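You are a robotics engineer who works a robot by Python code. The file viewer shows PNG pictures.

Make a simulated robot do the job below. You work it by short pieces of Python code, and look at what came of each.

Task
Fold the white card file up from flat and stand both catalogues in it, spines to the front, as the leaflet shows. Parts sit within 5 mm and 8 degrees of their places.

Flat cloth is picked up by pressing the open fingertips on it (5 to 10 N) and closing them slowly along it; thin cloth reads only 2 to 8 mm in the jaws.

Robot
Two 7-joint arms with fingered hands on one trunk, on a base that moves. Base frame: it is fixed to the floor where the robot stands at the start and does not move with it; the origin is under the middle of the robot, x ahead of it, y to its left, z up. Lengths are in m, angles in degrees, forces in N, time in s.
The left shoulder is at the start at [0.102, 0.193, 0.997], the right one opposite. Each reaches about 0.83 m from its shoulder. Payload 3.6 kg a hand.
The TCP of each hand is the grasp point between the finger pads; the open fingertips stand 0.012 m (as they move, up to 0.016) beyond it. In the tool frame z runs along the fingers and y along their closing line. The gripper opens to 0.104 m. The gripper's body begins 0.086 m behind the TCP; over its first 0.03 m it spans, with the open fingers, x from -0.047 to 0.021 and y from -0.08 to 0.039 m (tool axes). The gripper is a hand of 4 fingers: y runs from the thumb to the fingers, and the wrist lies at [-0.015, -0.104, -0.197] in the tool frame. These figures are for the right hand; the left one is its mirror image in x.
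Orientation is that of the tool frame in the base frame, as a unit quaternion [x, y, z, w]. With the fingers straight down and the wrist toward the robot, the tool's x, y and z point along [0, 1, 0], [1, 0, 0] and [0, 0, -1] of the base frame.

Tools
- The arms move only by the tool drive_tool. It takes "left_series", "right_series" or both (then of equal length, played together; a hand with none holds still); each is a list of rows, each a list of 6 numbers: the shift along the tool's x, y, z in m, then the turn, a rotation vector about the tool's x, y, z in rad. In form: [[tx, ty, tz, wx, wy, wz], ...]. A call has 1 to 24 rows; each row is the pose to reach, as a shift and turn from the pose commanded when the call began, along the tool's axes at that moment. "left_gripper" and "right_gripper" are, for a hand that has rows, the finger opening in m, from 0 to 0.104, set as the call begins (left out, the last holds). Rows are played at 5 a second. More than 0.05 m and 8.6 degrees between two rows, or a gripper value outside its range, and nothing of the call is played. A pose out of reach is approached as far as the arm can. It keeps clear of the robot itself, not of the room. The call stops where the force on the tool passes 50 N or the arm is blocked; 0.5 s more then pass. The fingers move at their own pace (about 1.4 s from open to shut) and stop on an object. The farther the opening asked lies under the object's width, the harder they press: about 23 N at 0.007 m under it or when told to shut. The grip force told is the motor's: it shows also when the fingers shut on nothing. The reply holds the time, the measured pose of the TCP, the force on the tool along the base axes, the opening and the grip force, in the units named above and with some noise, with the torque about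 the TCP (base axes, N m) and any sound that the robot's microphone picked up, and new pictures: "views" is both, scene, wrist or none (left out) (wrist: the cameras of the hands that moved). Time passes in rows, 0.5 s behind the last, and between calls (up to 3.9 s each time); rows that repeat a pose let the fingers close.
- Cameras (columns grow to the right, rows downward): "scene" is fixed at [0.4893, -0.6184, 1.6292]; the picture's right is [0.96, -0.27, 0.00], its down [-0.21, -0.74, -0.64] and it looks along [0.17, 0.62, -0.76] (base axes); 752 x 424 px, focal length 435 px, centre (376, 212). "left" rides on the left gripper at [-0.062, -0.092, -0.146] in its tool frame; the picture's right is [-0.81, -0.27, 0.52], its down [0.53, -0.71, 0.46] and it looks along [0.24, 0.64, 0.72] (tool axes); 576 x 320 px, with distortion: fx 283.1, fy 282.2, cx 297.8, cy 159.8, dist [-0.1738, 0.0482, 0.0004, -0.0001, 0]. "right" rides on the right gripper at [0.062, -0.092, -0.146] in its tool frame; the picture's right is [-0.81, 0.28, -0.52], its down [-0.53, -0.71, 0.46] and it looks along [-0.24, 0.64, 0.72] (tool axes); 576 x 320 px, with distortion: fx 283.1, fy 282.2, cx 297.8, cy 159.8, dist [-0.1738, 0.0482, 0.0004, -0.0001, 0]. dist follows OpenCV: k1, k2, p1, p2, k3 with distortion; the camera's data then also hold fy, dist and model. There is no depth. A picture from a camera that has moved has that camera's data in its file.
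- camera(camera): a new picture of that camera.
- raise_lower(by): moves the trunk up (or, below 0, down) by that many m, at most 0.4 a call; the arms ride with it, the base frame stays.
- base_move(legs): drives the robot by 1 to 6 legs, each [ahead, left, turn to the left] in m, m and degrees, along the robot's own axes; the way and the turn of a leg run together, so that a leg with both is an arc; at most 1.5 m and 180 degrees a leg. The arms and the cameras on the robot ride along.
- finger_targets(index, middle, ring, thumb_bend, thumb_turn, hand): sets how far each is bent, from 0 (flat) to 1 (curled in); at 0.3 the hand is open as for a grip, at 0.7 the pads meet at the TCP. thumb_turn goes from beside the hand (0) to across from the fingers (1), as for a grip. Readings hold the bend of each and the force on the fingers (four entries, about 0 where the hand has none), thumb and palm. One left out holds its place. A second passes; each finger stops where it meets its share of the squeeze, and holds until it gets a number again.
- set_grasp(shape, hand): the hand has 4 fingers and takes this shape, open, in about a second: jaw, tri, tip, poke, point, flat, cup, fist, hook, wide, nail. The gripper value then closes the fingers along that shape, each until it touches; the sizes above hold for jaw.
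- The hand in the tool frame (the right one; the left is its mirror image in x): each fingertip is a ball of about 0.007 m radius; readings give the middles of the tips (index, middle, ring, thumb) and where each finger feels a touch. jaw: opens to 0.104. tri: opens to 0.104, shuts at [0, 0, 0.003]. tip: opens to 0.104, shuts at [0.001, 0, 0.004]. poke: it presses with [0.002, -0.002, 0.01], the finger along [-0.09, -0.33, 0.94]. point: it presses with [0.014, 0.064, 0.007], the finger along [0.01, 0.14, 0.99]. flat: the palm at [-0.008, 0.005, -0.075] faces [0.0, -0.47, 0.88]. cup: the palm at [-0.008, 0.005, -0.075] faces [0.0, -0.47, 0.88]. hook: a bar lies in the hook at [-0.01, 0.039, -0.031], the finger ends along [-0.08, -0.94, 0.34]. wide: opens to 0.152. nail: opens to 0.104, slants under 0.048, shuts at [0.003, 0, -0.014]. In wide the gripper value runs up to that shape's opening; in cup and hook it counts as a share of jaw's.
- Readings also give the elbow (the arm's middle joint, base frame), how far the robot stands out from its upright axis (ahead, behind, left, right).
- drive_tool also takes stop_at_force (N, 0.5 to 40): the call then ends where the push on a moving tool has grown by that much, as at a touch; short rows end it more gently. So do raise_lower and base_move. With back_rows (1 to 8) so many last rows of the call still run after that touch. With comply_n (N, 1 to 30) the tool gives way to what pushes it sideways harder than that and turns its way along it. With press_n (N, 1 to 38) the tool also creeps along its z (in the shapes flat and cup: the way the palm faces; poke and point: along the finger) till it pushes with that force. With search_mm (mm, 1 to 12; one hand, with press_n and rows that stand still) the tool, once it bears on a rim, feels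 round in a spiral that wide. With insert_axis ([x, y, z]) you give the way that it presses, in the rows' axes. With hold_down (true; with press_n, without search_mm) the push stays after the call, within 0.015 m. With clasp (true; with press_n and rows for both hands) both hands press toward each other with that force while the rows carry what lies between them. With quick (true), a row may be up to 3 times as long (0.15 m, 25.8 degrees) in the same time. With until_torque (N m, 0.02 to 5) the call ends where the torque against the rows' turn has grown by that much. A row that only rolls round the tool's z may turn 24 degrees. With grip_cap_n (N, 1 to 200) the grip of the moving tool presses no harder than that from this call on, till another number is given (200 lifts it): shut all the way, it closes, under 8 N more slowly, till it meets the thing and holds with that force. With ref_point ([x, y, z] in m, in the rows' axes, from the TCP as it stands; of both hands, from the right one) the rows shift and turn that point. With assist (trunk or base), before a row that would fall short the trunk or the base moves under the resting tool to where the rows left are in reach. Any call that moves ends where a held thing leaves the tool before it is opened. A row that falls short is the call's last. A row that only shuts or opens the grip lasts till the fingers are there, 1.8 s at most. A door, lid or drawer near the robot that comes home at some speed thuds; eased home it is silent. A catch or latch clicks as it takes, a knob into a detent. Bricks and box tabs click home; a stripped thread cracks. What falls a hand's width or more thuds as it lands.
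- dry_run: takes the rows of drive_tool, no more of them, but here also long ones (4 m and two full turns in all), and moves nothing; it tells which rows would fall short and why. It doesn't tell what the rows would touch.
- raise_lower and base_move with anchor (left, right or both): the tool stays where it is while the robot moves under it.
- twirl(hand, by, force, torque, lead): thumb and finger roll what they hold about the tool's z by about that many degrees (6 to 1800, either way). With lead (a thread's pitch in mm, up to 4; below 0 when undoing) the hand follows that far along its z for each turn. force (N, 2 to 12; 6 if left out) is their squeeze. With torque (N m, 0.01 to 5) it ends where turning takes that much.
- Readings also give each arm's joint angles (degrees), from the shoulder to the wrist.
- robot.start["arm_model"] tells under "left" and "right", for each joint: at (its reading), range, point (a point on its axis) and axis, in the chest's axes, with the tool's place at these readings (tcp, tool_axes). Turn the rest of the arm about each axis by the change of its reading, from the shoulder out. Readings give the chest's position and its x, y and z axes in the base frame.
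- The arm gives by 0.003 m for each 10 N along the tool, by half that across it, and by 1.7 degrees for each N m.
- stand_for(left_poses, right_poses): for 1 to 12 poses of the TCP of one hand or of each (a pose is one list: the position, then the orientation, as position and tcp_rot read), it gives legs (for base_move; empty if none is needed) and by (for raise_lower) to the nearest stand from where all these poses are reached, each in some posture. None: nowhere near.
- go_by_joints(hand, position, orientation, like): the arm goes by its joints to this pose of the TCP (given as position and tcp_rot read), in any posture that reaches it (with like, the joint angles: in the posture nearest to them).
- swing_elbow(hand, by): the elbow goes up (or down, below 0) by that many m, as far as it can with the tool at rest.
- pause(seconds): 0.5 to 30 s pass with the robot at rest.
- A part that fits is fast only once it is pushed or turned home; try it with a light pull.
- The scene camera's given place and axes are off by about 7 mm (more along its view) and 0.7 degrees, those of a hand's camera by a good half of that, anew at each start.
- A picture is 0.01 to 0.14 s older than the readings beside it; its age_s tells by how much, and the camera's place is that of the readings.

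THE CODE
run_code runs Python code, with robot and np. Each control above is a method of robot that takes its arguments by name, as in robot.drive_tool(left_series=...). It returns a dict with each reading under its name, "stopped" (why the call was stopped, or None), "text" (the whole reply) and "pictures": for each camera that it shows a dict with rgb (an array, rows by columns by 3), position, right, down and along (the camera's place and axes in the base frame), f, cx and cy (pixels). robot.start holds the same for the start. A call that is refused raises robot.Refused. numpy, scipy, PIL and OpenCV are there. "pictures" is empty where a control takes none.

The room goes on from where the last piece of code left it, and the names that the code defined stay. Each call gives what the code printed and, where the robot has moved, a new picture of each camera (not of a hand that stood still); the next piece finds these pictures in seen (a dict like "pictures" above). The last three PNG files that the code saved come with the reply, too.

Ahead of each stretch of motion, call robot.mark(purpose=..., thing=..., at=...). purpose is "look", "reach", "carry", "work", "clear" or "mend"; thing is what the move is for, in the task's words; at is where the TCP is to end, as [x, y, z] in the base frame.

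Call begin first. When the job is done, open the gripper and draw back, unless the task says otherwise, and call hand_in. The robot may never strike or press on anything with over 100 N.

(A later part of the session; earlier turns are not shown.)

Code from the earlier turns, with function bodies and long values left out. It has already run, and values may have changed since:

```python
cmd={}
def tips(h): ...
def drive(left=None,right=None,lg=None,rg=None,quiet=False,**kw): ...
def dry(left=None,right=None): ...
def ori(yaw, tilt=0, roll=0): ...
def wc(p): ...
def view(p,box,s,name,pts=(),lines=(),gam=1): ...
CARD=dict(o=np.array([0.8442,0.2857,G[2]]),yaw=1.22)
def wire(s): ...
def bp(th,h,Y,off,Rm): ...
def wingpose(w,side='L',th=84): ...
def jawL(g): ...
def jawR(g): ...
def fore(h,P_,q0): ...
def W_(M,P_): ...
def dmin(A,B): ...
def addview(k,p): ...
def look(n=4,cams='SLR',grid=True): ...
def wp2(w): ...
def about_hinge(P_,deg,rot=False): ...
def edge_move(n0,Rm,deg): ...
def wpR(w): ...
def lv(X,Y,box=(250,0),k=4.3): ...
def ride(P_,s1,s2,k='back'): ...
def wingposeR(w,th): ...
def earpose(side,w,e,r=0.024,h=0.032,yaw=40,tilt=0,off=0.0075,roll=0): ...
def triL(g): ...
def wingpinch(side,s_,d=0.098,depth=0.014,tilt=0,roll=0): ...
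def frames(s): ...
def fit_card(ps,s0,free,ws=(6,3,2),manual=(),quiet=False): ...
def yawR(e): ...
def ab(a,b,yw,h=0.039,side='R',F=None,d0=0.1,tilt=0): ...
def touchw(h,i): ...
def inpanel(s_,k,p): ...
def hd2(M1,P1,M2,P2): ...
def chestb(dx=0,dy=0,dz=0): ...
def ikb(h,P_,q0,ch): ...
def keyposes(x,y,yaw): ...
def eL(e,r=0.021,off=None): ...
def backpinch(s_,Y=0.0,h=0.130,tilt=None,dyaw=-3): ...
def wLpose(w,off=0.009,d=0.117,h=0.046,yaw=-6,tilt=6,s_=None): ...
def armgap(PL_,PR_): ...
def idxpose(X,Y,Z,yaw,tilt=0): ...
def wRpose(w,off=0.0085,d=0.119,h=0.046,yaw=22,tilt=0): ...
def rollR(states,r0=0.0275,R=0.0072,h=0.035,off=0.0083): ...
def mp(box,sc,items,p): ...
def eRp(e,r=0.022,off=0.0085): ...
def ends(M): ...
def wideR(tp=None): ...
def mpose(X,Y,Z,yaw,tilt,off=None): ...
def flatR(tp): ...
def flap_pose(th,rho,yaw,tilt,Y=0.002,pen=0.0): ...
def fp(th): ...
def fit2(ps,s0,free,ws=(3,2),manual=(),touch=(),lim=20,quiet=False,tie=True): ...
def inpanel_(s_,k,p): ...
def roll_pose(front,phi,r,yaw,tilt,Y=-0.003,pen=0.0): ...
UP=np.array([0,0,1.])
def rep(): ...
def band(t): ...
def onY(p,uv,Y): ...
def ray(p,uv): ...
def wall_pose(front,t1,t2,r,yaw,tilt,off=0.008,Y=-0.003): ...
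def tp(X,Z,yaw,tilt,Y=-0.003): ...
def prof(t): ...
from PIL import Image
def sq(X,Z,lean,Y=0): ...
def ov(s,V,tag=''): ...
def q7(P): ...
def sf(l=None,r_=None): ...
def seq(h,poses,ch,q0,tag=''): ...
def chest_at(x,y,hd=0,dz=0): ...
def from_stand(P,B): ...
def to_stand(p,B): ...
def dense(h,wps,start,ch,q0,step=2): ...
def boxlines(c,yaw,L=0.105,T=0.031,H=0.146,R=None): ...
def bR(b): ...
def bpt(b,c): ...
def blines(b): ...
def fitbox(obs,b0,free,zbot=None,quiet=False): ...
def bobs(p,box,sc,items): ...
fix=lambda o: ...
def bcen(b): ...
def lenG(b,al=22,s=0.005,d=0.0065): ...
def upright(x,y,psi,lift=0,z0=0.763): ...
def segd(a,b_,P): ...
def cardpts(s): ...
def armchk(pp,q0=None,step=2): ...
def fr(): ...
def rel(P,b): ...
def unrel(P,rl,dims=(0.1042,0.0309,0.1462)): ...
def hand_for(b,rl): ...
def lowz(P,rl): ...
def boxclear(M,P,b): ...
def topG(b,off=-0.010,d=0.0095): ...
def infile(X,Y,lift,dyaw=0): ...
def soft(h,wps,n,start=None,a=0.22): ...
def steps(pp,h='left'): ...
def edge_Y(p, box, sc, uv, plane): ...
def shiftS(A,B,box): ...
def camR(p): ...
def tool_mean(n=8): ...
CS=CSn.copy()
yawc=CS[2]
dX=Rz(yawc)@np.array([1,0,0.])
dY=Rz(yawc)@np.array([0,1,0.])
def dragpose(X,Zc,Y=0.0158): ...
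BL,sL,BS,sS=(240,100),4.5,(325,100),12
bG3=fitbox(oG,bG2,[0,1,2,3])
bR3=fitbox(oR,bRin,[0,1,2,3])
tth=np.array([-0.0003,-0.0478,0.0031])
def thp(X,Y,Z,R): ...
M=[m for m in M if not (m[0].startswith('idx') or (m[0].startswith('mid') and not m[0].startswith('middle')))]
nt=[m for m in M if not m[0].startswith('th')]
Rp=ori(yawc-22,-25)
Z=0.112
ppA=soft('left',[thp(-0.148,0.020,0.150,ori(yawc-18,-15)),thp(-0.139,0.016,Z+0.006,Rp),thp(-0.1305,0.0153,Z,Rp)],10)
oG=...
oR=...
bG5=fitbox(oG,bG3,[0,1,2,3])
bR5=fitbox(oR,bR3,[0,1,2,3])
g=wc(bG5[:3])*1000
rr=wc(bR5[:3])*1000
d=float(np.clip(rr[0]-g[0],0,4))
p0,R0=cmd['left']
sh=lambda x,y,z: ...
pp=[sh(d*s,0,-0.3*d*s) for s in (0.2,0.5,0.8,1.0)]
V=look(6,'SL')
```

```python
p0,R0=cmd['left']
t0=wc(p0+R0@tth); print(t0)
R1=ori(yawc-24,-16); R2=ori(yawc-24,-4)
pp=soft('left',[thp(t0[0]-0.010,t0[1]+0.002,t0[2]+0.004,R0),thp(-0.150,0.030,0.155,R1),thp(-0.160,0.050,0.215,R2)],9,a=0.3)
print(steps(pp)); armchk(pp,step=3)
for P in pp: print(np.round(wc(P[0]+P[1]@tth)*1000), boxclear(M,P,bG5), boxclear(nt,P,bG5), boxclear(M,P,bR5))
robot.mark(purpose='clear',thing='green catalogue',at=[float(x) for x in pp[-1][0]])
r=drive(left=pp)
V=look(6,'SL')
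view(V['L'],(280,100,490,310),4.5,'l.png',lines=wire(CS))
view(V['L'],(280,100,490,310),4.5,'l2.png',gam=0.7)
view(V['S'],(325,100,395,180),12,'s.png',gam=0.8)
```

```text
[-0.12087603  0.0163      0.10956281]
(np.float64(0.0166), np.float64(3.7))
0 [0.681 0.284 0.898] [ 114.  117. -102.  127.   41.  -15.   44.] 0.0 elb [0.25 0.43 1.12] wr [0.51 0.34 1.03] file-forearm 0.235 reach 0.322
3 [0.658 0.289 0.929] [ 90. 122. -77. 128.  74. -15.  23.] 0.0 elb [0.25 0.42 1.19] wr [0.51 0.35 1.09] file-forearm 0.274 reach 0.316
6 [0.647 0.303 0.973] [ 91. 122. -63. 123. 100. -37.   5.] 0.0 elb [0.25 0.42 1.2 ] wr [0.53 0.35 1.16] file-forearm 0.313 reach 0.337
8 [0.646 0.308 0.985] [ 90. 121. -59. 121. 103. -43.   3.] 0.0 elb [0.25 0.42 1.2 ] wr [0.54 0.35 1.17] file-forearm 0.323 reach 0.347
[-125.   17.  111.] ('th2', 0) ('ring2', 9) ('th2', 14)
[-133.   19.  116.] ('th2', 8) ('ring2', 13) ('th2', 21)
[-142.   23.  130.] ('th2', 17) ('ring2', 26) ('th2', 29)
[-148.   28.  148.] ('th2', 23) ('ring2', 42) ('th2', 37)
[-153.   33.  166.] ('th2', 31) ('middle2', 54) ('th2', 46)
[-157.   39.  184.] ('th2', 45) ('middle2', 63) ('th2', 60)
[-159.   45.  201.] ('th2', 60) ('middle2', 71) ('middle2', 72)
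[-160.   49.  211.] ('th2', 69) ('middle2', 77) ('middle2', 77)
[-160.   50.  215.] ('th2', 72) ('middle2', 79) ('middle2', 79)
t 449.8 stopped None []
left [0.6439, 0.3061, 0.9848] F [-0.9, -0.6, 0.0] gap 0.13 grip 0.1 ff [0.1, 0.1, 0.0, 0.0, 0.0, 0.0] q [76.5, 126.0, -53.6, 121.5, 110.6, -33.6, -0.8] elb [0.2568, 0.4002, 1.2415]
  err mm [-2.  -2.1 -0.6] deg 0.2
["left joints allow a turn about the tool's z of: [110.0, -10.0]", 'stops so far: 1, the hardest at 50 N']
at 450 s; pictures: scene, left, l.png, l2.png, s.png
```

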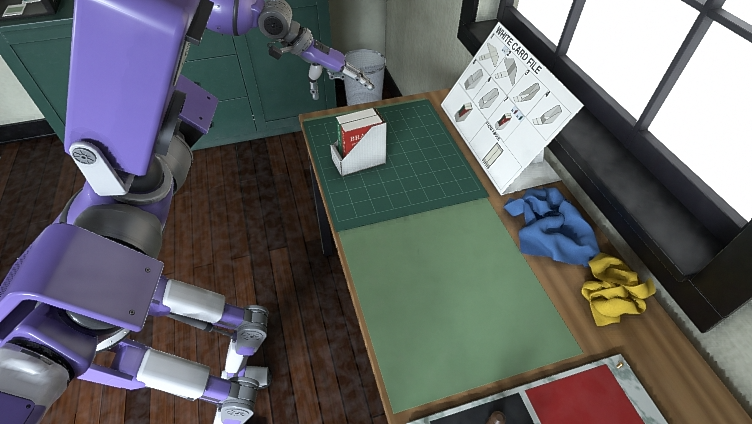

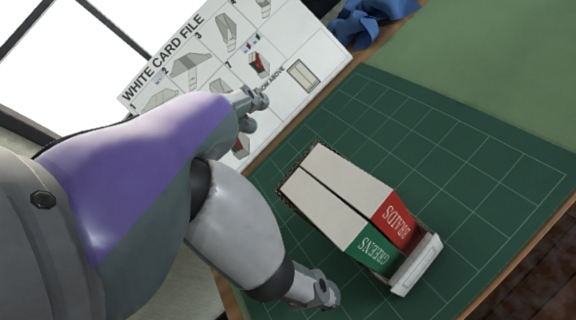

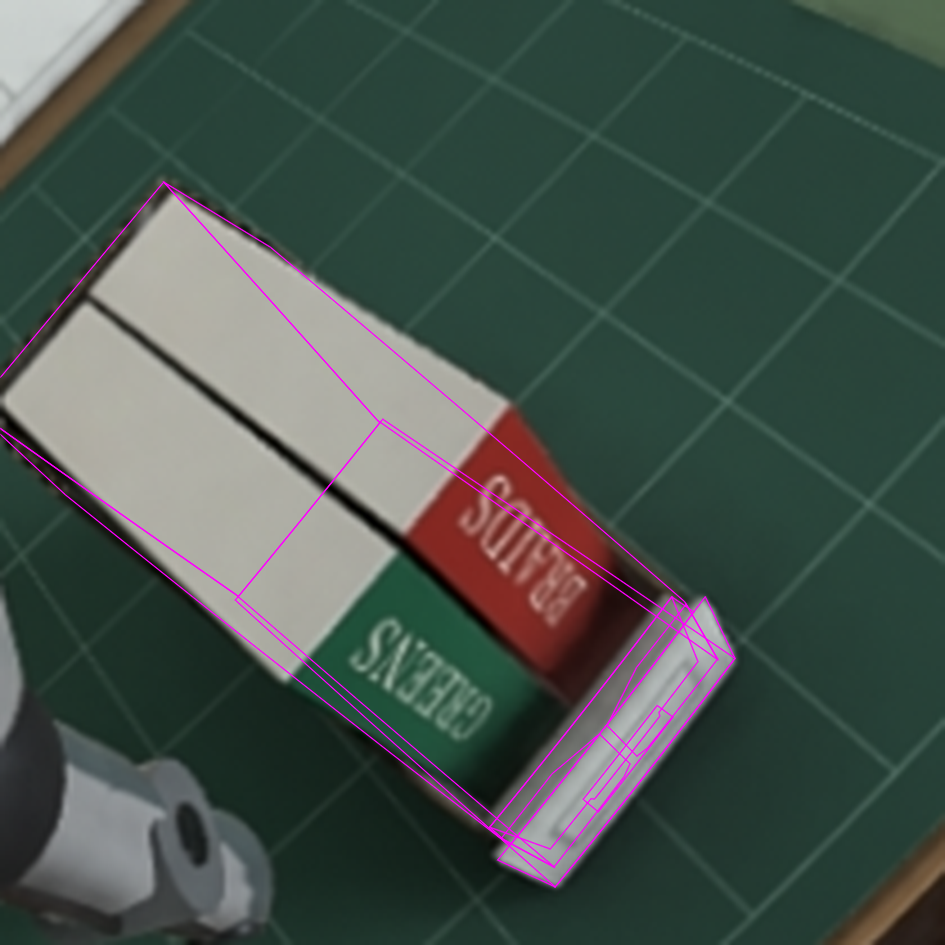

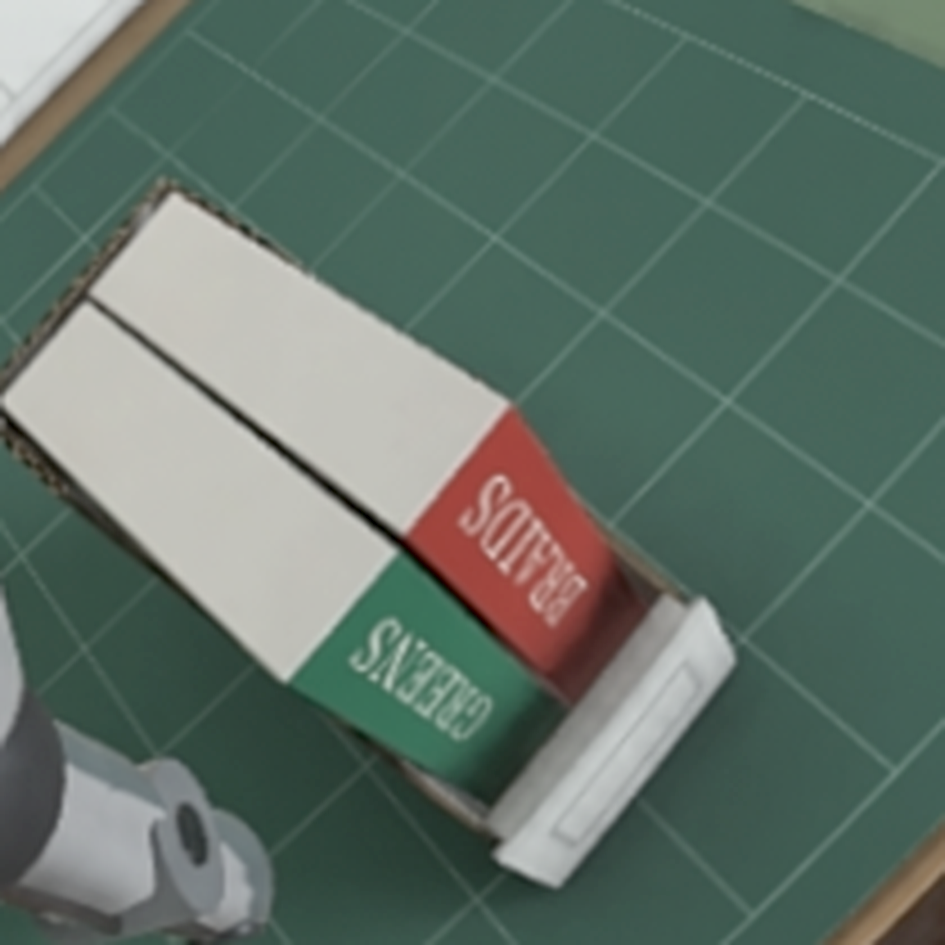

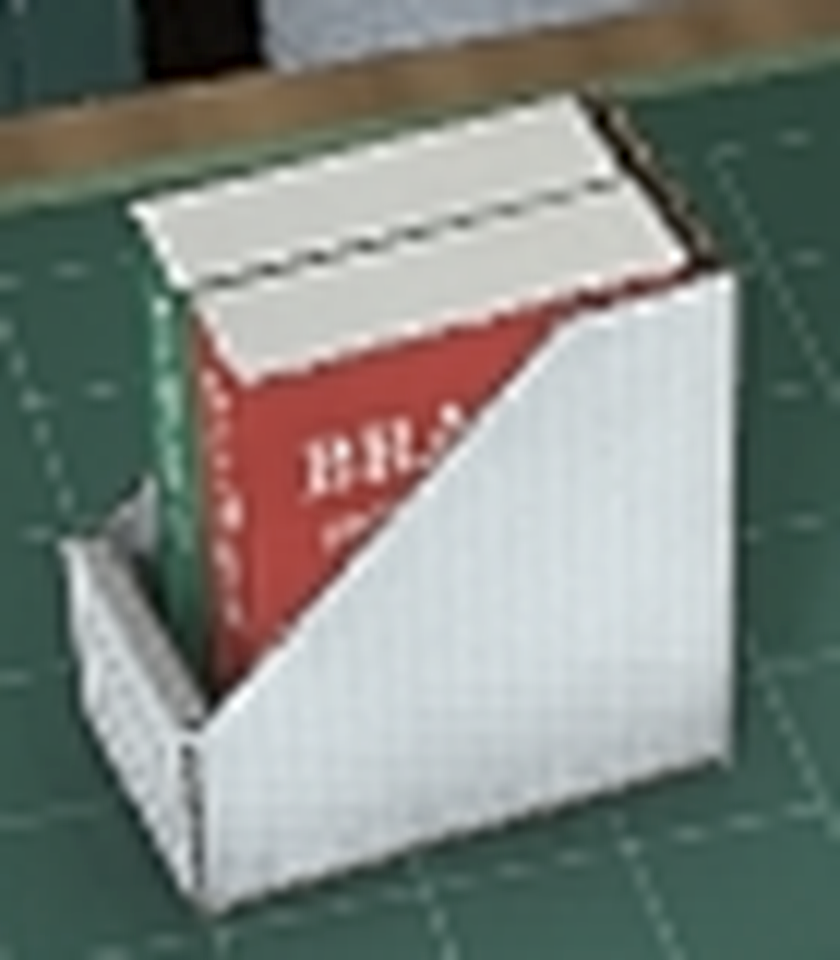

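```python
BL=(280,100)
oG=bobs(V['L'],BL,4.5,[((-1,-1,0),(399,551)),((-1,1,0),(287,684)),((1,-1,0),(86,300)),((1,1,0),(1,401))])+bobs(V['S'],BS,sS,[((-1,1,0),(132,209)),((1,1,0),(570,94)),((1,-1,0),(622,172)),((-1,-1,0),(182,291))])
oR=bobs(V['L'],BL,4.5,[((-1,1,0),(405,538)),((-1,-1,0),(513,405)),((1,1,0),(89,293)),((1,-1,0),(174,191))])+bobs(V['S'],BS,sS,[((-1,1,0),(193,297)),((-1,-1,0),(243,381)),((1,1,0),(628,178)),((1,-1,0),(690,262))])
bG6=fitbox(oG,bG5,[0,1,2,3]); bR6=fitbox(oR,bR5,[0,1,2,3])
print('G',wc(bG6[:3])*1000,bG6[3]-yawc); print('R',wc(bR6[:3])*1000,bR6[3]-yawc)
s0=robot.start['pictures']['scene']['rgb']; s1=V['S']['rgb']
Image.fromarray(np.vstack([s0,s1])).resize((1128,1272),Image.LANCZOS).save('a.png')
view(V['S'],(445,90,520,180),10,'leafS.png')
view(V['L'],(235,40,335,105),9,'leaf.png')
```

```text
box [0.6998 0.3006 0.9154] [7.21 0.   0.  ] [104.2  30.9 146.2] res [-0.1  0.1  0.1 -0.4  0.1  0.4  0.1 -0.1  0.2 -0.5 -0.1  0.1 -0.   0.1
 -0.1 -0.5]
box [0.7052 0.2674 0.9151] [ 7.54 -0.   -0.12] [104.2  30.9 146.2] res [ 0.1 -0.5 -0.4 -0.   0.5 -0.1  0.1  0.8 -0.2 -0.3 -0.2 -0.3  0.2  0.1
 -0.3 -0.2]
G [-64.35326701  15.59440474 151.43326355] -1.1372318449605894
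R [-63.75141243 -18.05273578 151.09373567] -0.8076406990912153
at 450 s; pictures: a.png, leafS.png, leaf.png
```

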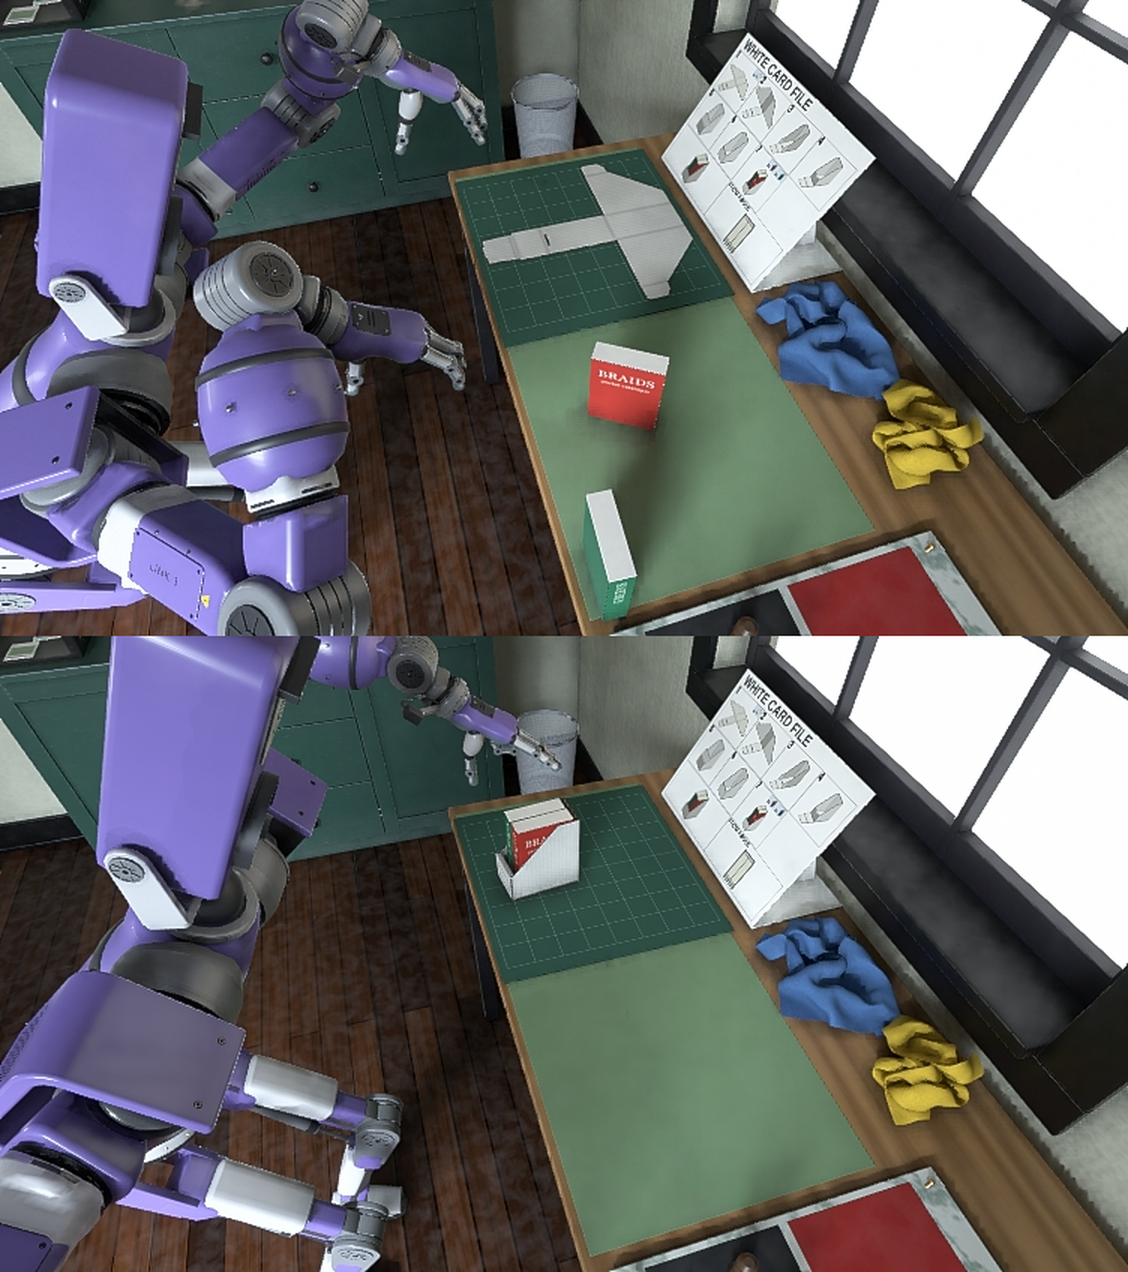

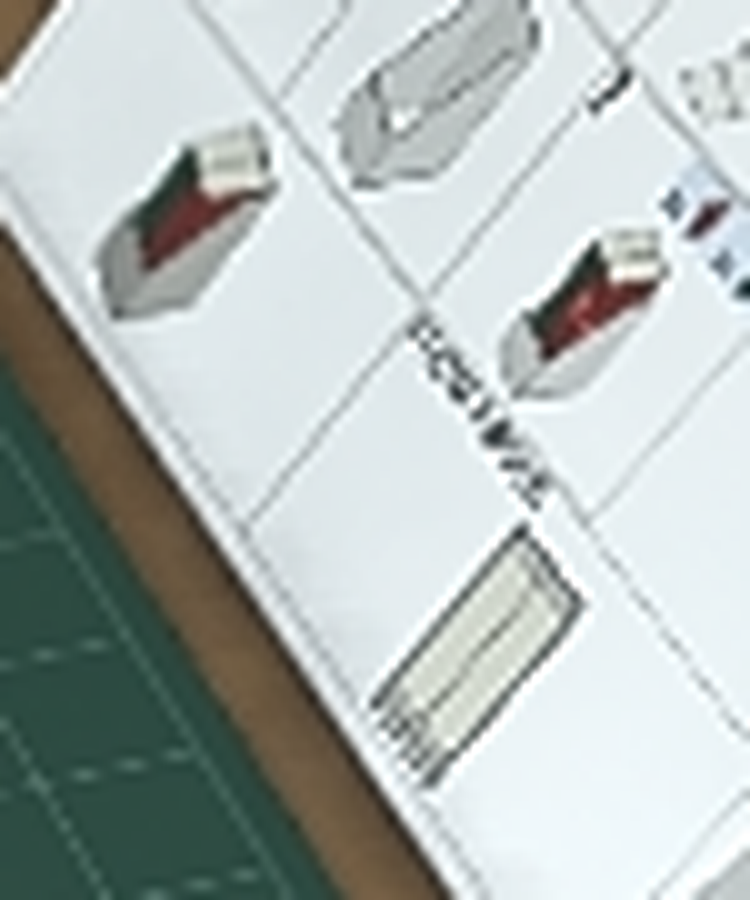

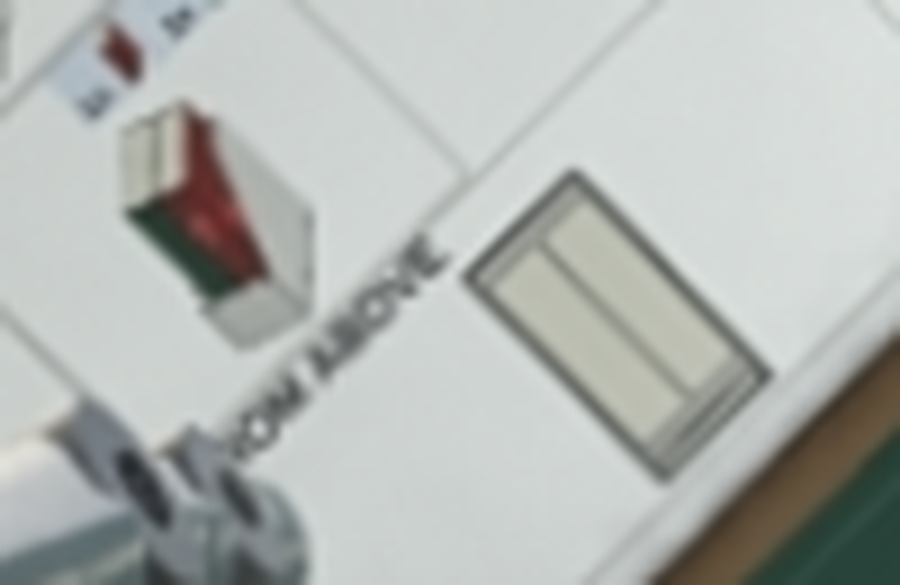

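```python
p=dict(V['S']); p['rgb']=robot.start['pictures']['scene']['rgb']
view(p,(300,95,480,215),5,'a.png',lines=[wire(CS)[0]])
def ray_mat(p,uv,z):
    d=p['along']+p['right']*(uv[0]-p['cx'])/p['f']+p['down']*(uv[1]-p['cy'])/p['f']
    return p['position']+d*(z-p['position'][2])/d[2]
for uv in ((603/1.5,214/1.5),(616/1.5,239/1.5)): print(ray_mat(p,uv,CARD['o'][2]))
print(CARD['o'])
```

```text
[0.8444608  0.33084888 0.76401256]
[0.84654253 0.25384581 0.76401256]
[0.7657     0.2945     0.76401256]
at 450 s; pictures: a.png
```

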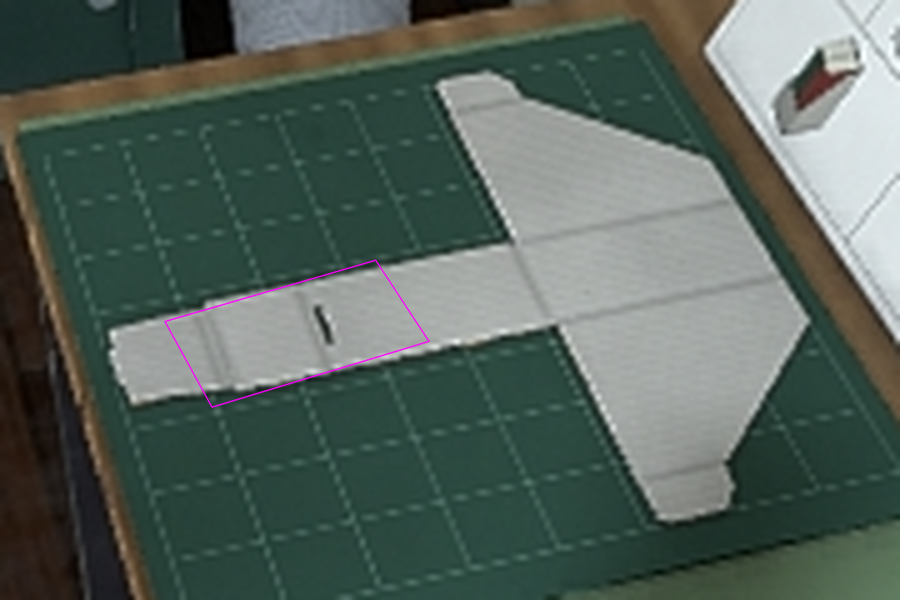

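```python
Pend=(np.array([0.575,0.46,1.03]),ori(yawc-18,-4))
pp=soft('left',[(np.array([0.620,0.37,1.015]),ori(yawc-22,-4)),Pend],9,a=0.3)
print(steps(pp)); armchk(pp,step=4); dry(left=pp)
robot.mark(purpose='clear',thing='white card file',at=[float(x) for x in Pend[0]])
r=drive(left=pp,lg=0.104)
fr()
V=look(6,'SL')
view(V['S'],(325,100,395,180),12,'s.png',lines=blines(bG6)+blines(bR6)+wire(CS))
view(V['L'],(0,0,576,320),2,'l.png')
```

```text
(np.float64(0.0275), np.float64(1.1))
0 [0.644 0.313 0.988] [ 77. 126. -54. 121. 112. -35.  -2.] 0.0 elb [0.25 0.4  1.24] wr [0.53 0.36 1.18] file-forearm 0.327 reach 0.349
4 [0.609 0.395 1.021] [ 90. 131. -61. 110. 123. -46. -20.] 0.0 elb [0.21 0.4  1.22] wr [0.5  0.43 1.21] file-forearm 0.39 reach 0.391
8 [0.575 0.46  1.03 ] [ 96. 133. -66. 101. 127. -54. -30.] 0.0 elb [0.19 0.4  1.21] wr [0.46 0.49 1.22] file-forearm 0.437 reach 0.428
every row is in reach
left fingertips at the last pose, as now bent (base frame): [[0.664, 0.433, 1.059], [0.669, 0.455, 1.046], [0.568, 0.486, 1.086], [0.528, 0.468, 1.024]]
t 451.9 stopped None []
left [0.5743, 0.46, 1.0293] F [0.2, -0.4, 0.1] gap 0.102 grip 0.1 ff [0.1, 0.1, 0.0, 0.0, 0.1, 0.0] q [95.8, 132.7, -65.9, 100.4, 127.4, -54.2, -30.4] elb [0.1896, 0.398, 1.205]
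  err mm [-0.7  0.  -0.7] deg 0.2
["left joints allow a turn about the tool's z of: [80.0, -220.0]", 'stops so far: 1, the hardest at 50 N']
bend [0.3, 0.3, 0.95, 0.32, 0.97] tips [[-0.0088, 0.0599, 0.0025], [0.0097, 0.0589, 0.004], [0.0252, -0.0073, -0.0554], [0.0003, -0.0597, 0.0026]] 
 ff [0.1, 0.1, 0.0, 0.0, 0.1, 0.0] touch [None, None, None, [0.002, -0.0445, 0.0051]] 
 F [0.2, -0.4, 0.1] [3.48, 0.81, 6.29] T [0.0, 0.01, 0.02] grip 0.1 gap 0.102 pos [0.5743, 0.46, 1.0293]
at 452 s; pictures: scene, left, s.png, l.png
```

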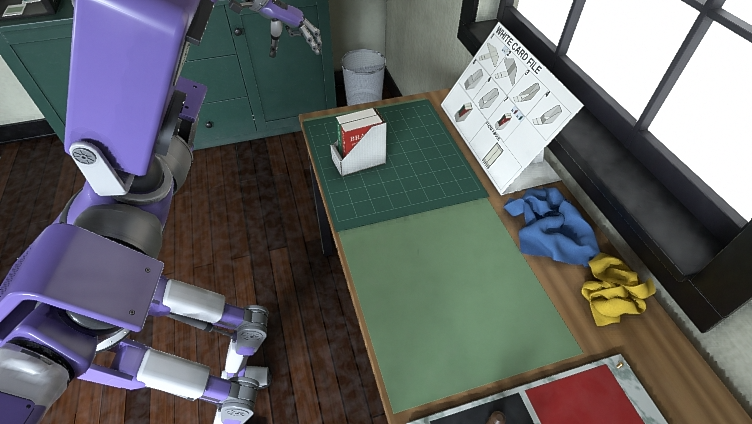

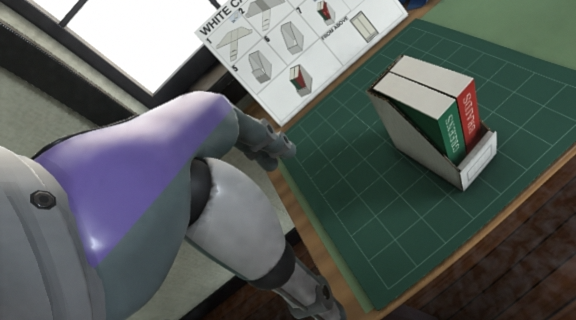

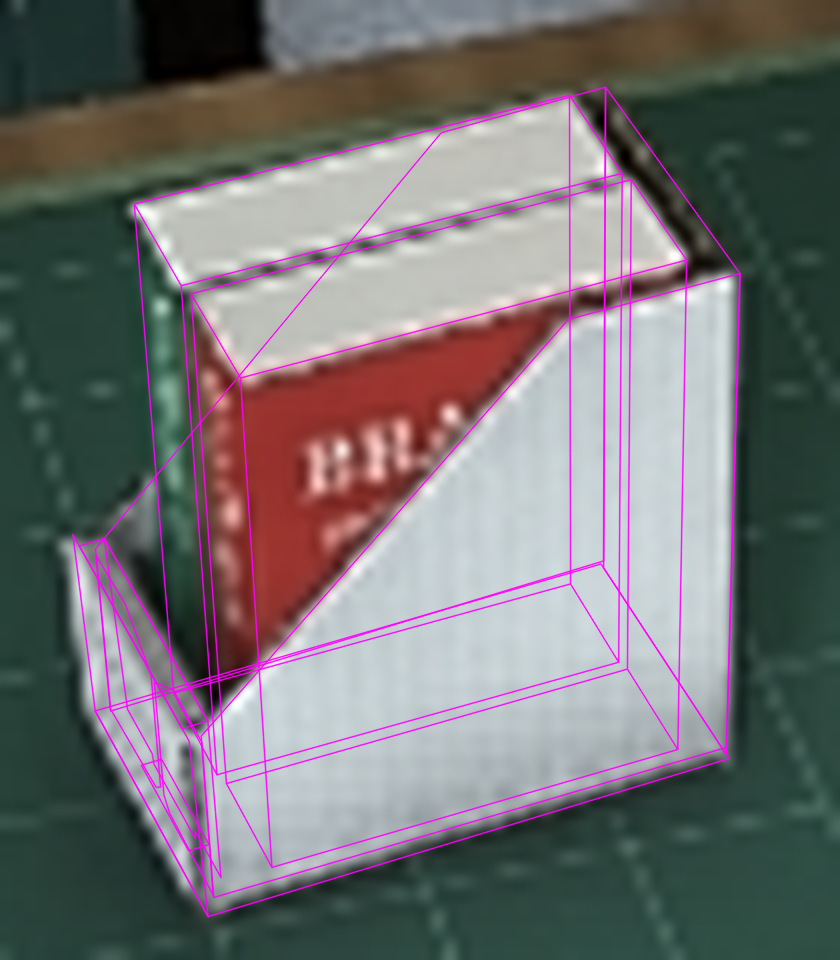

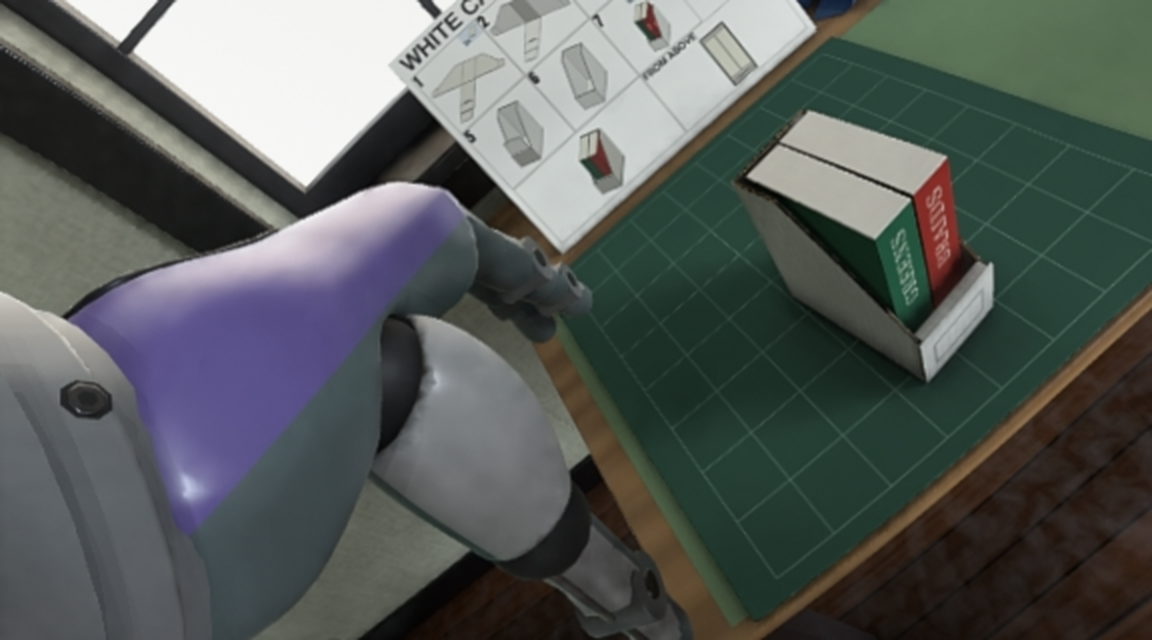

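Request:
hand_in()

```text
Handed in.
```

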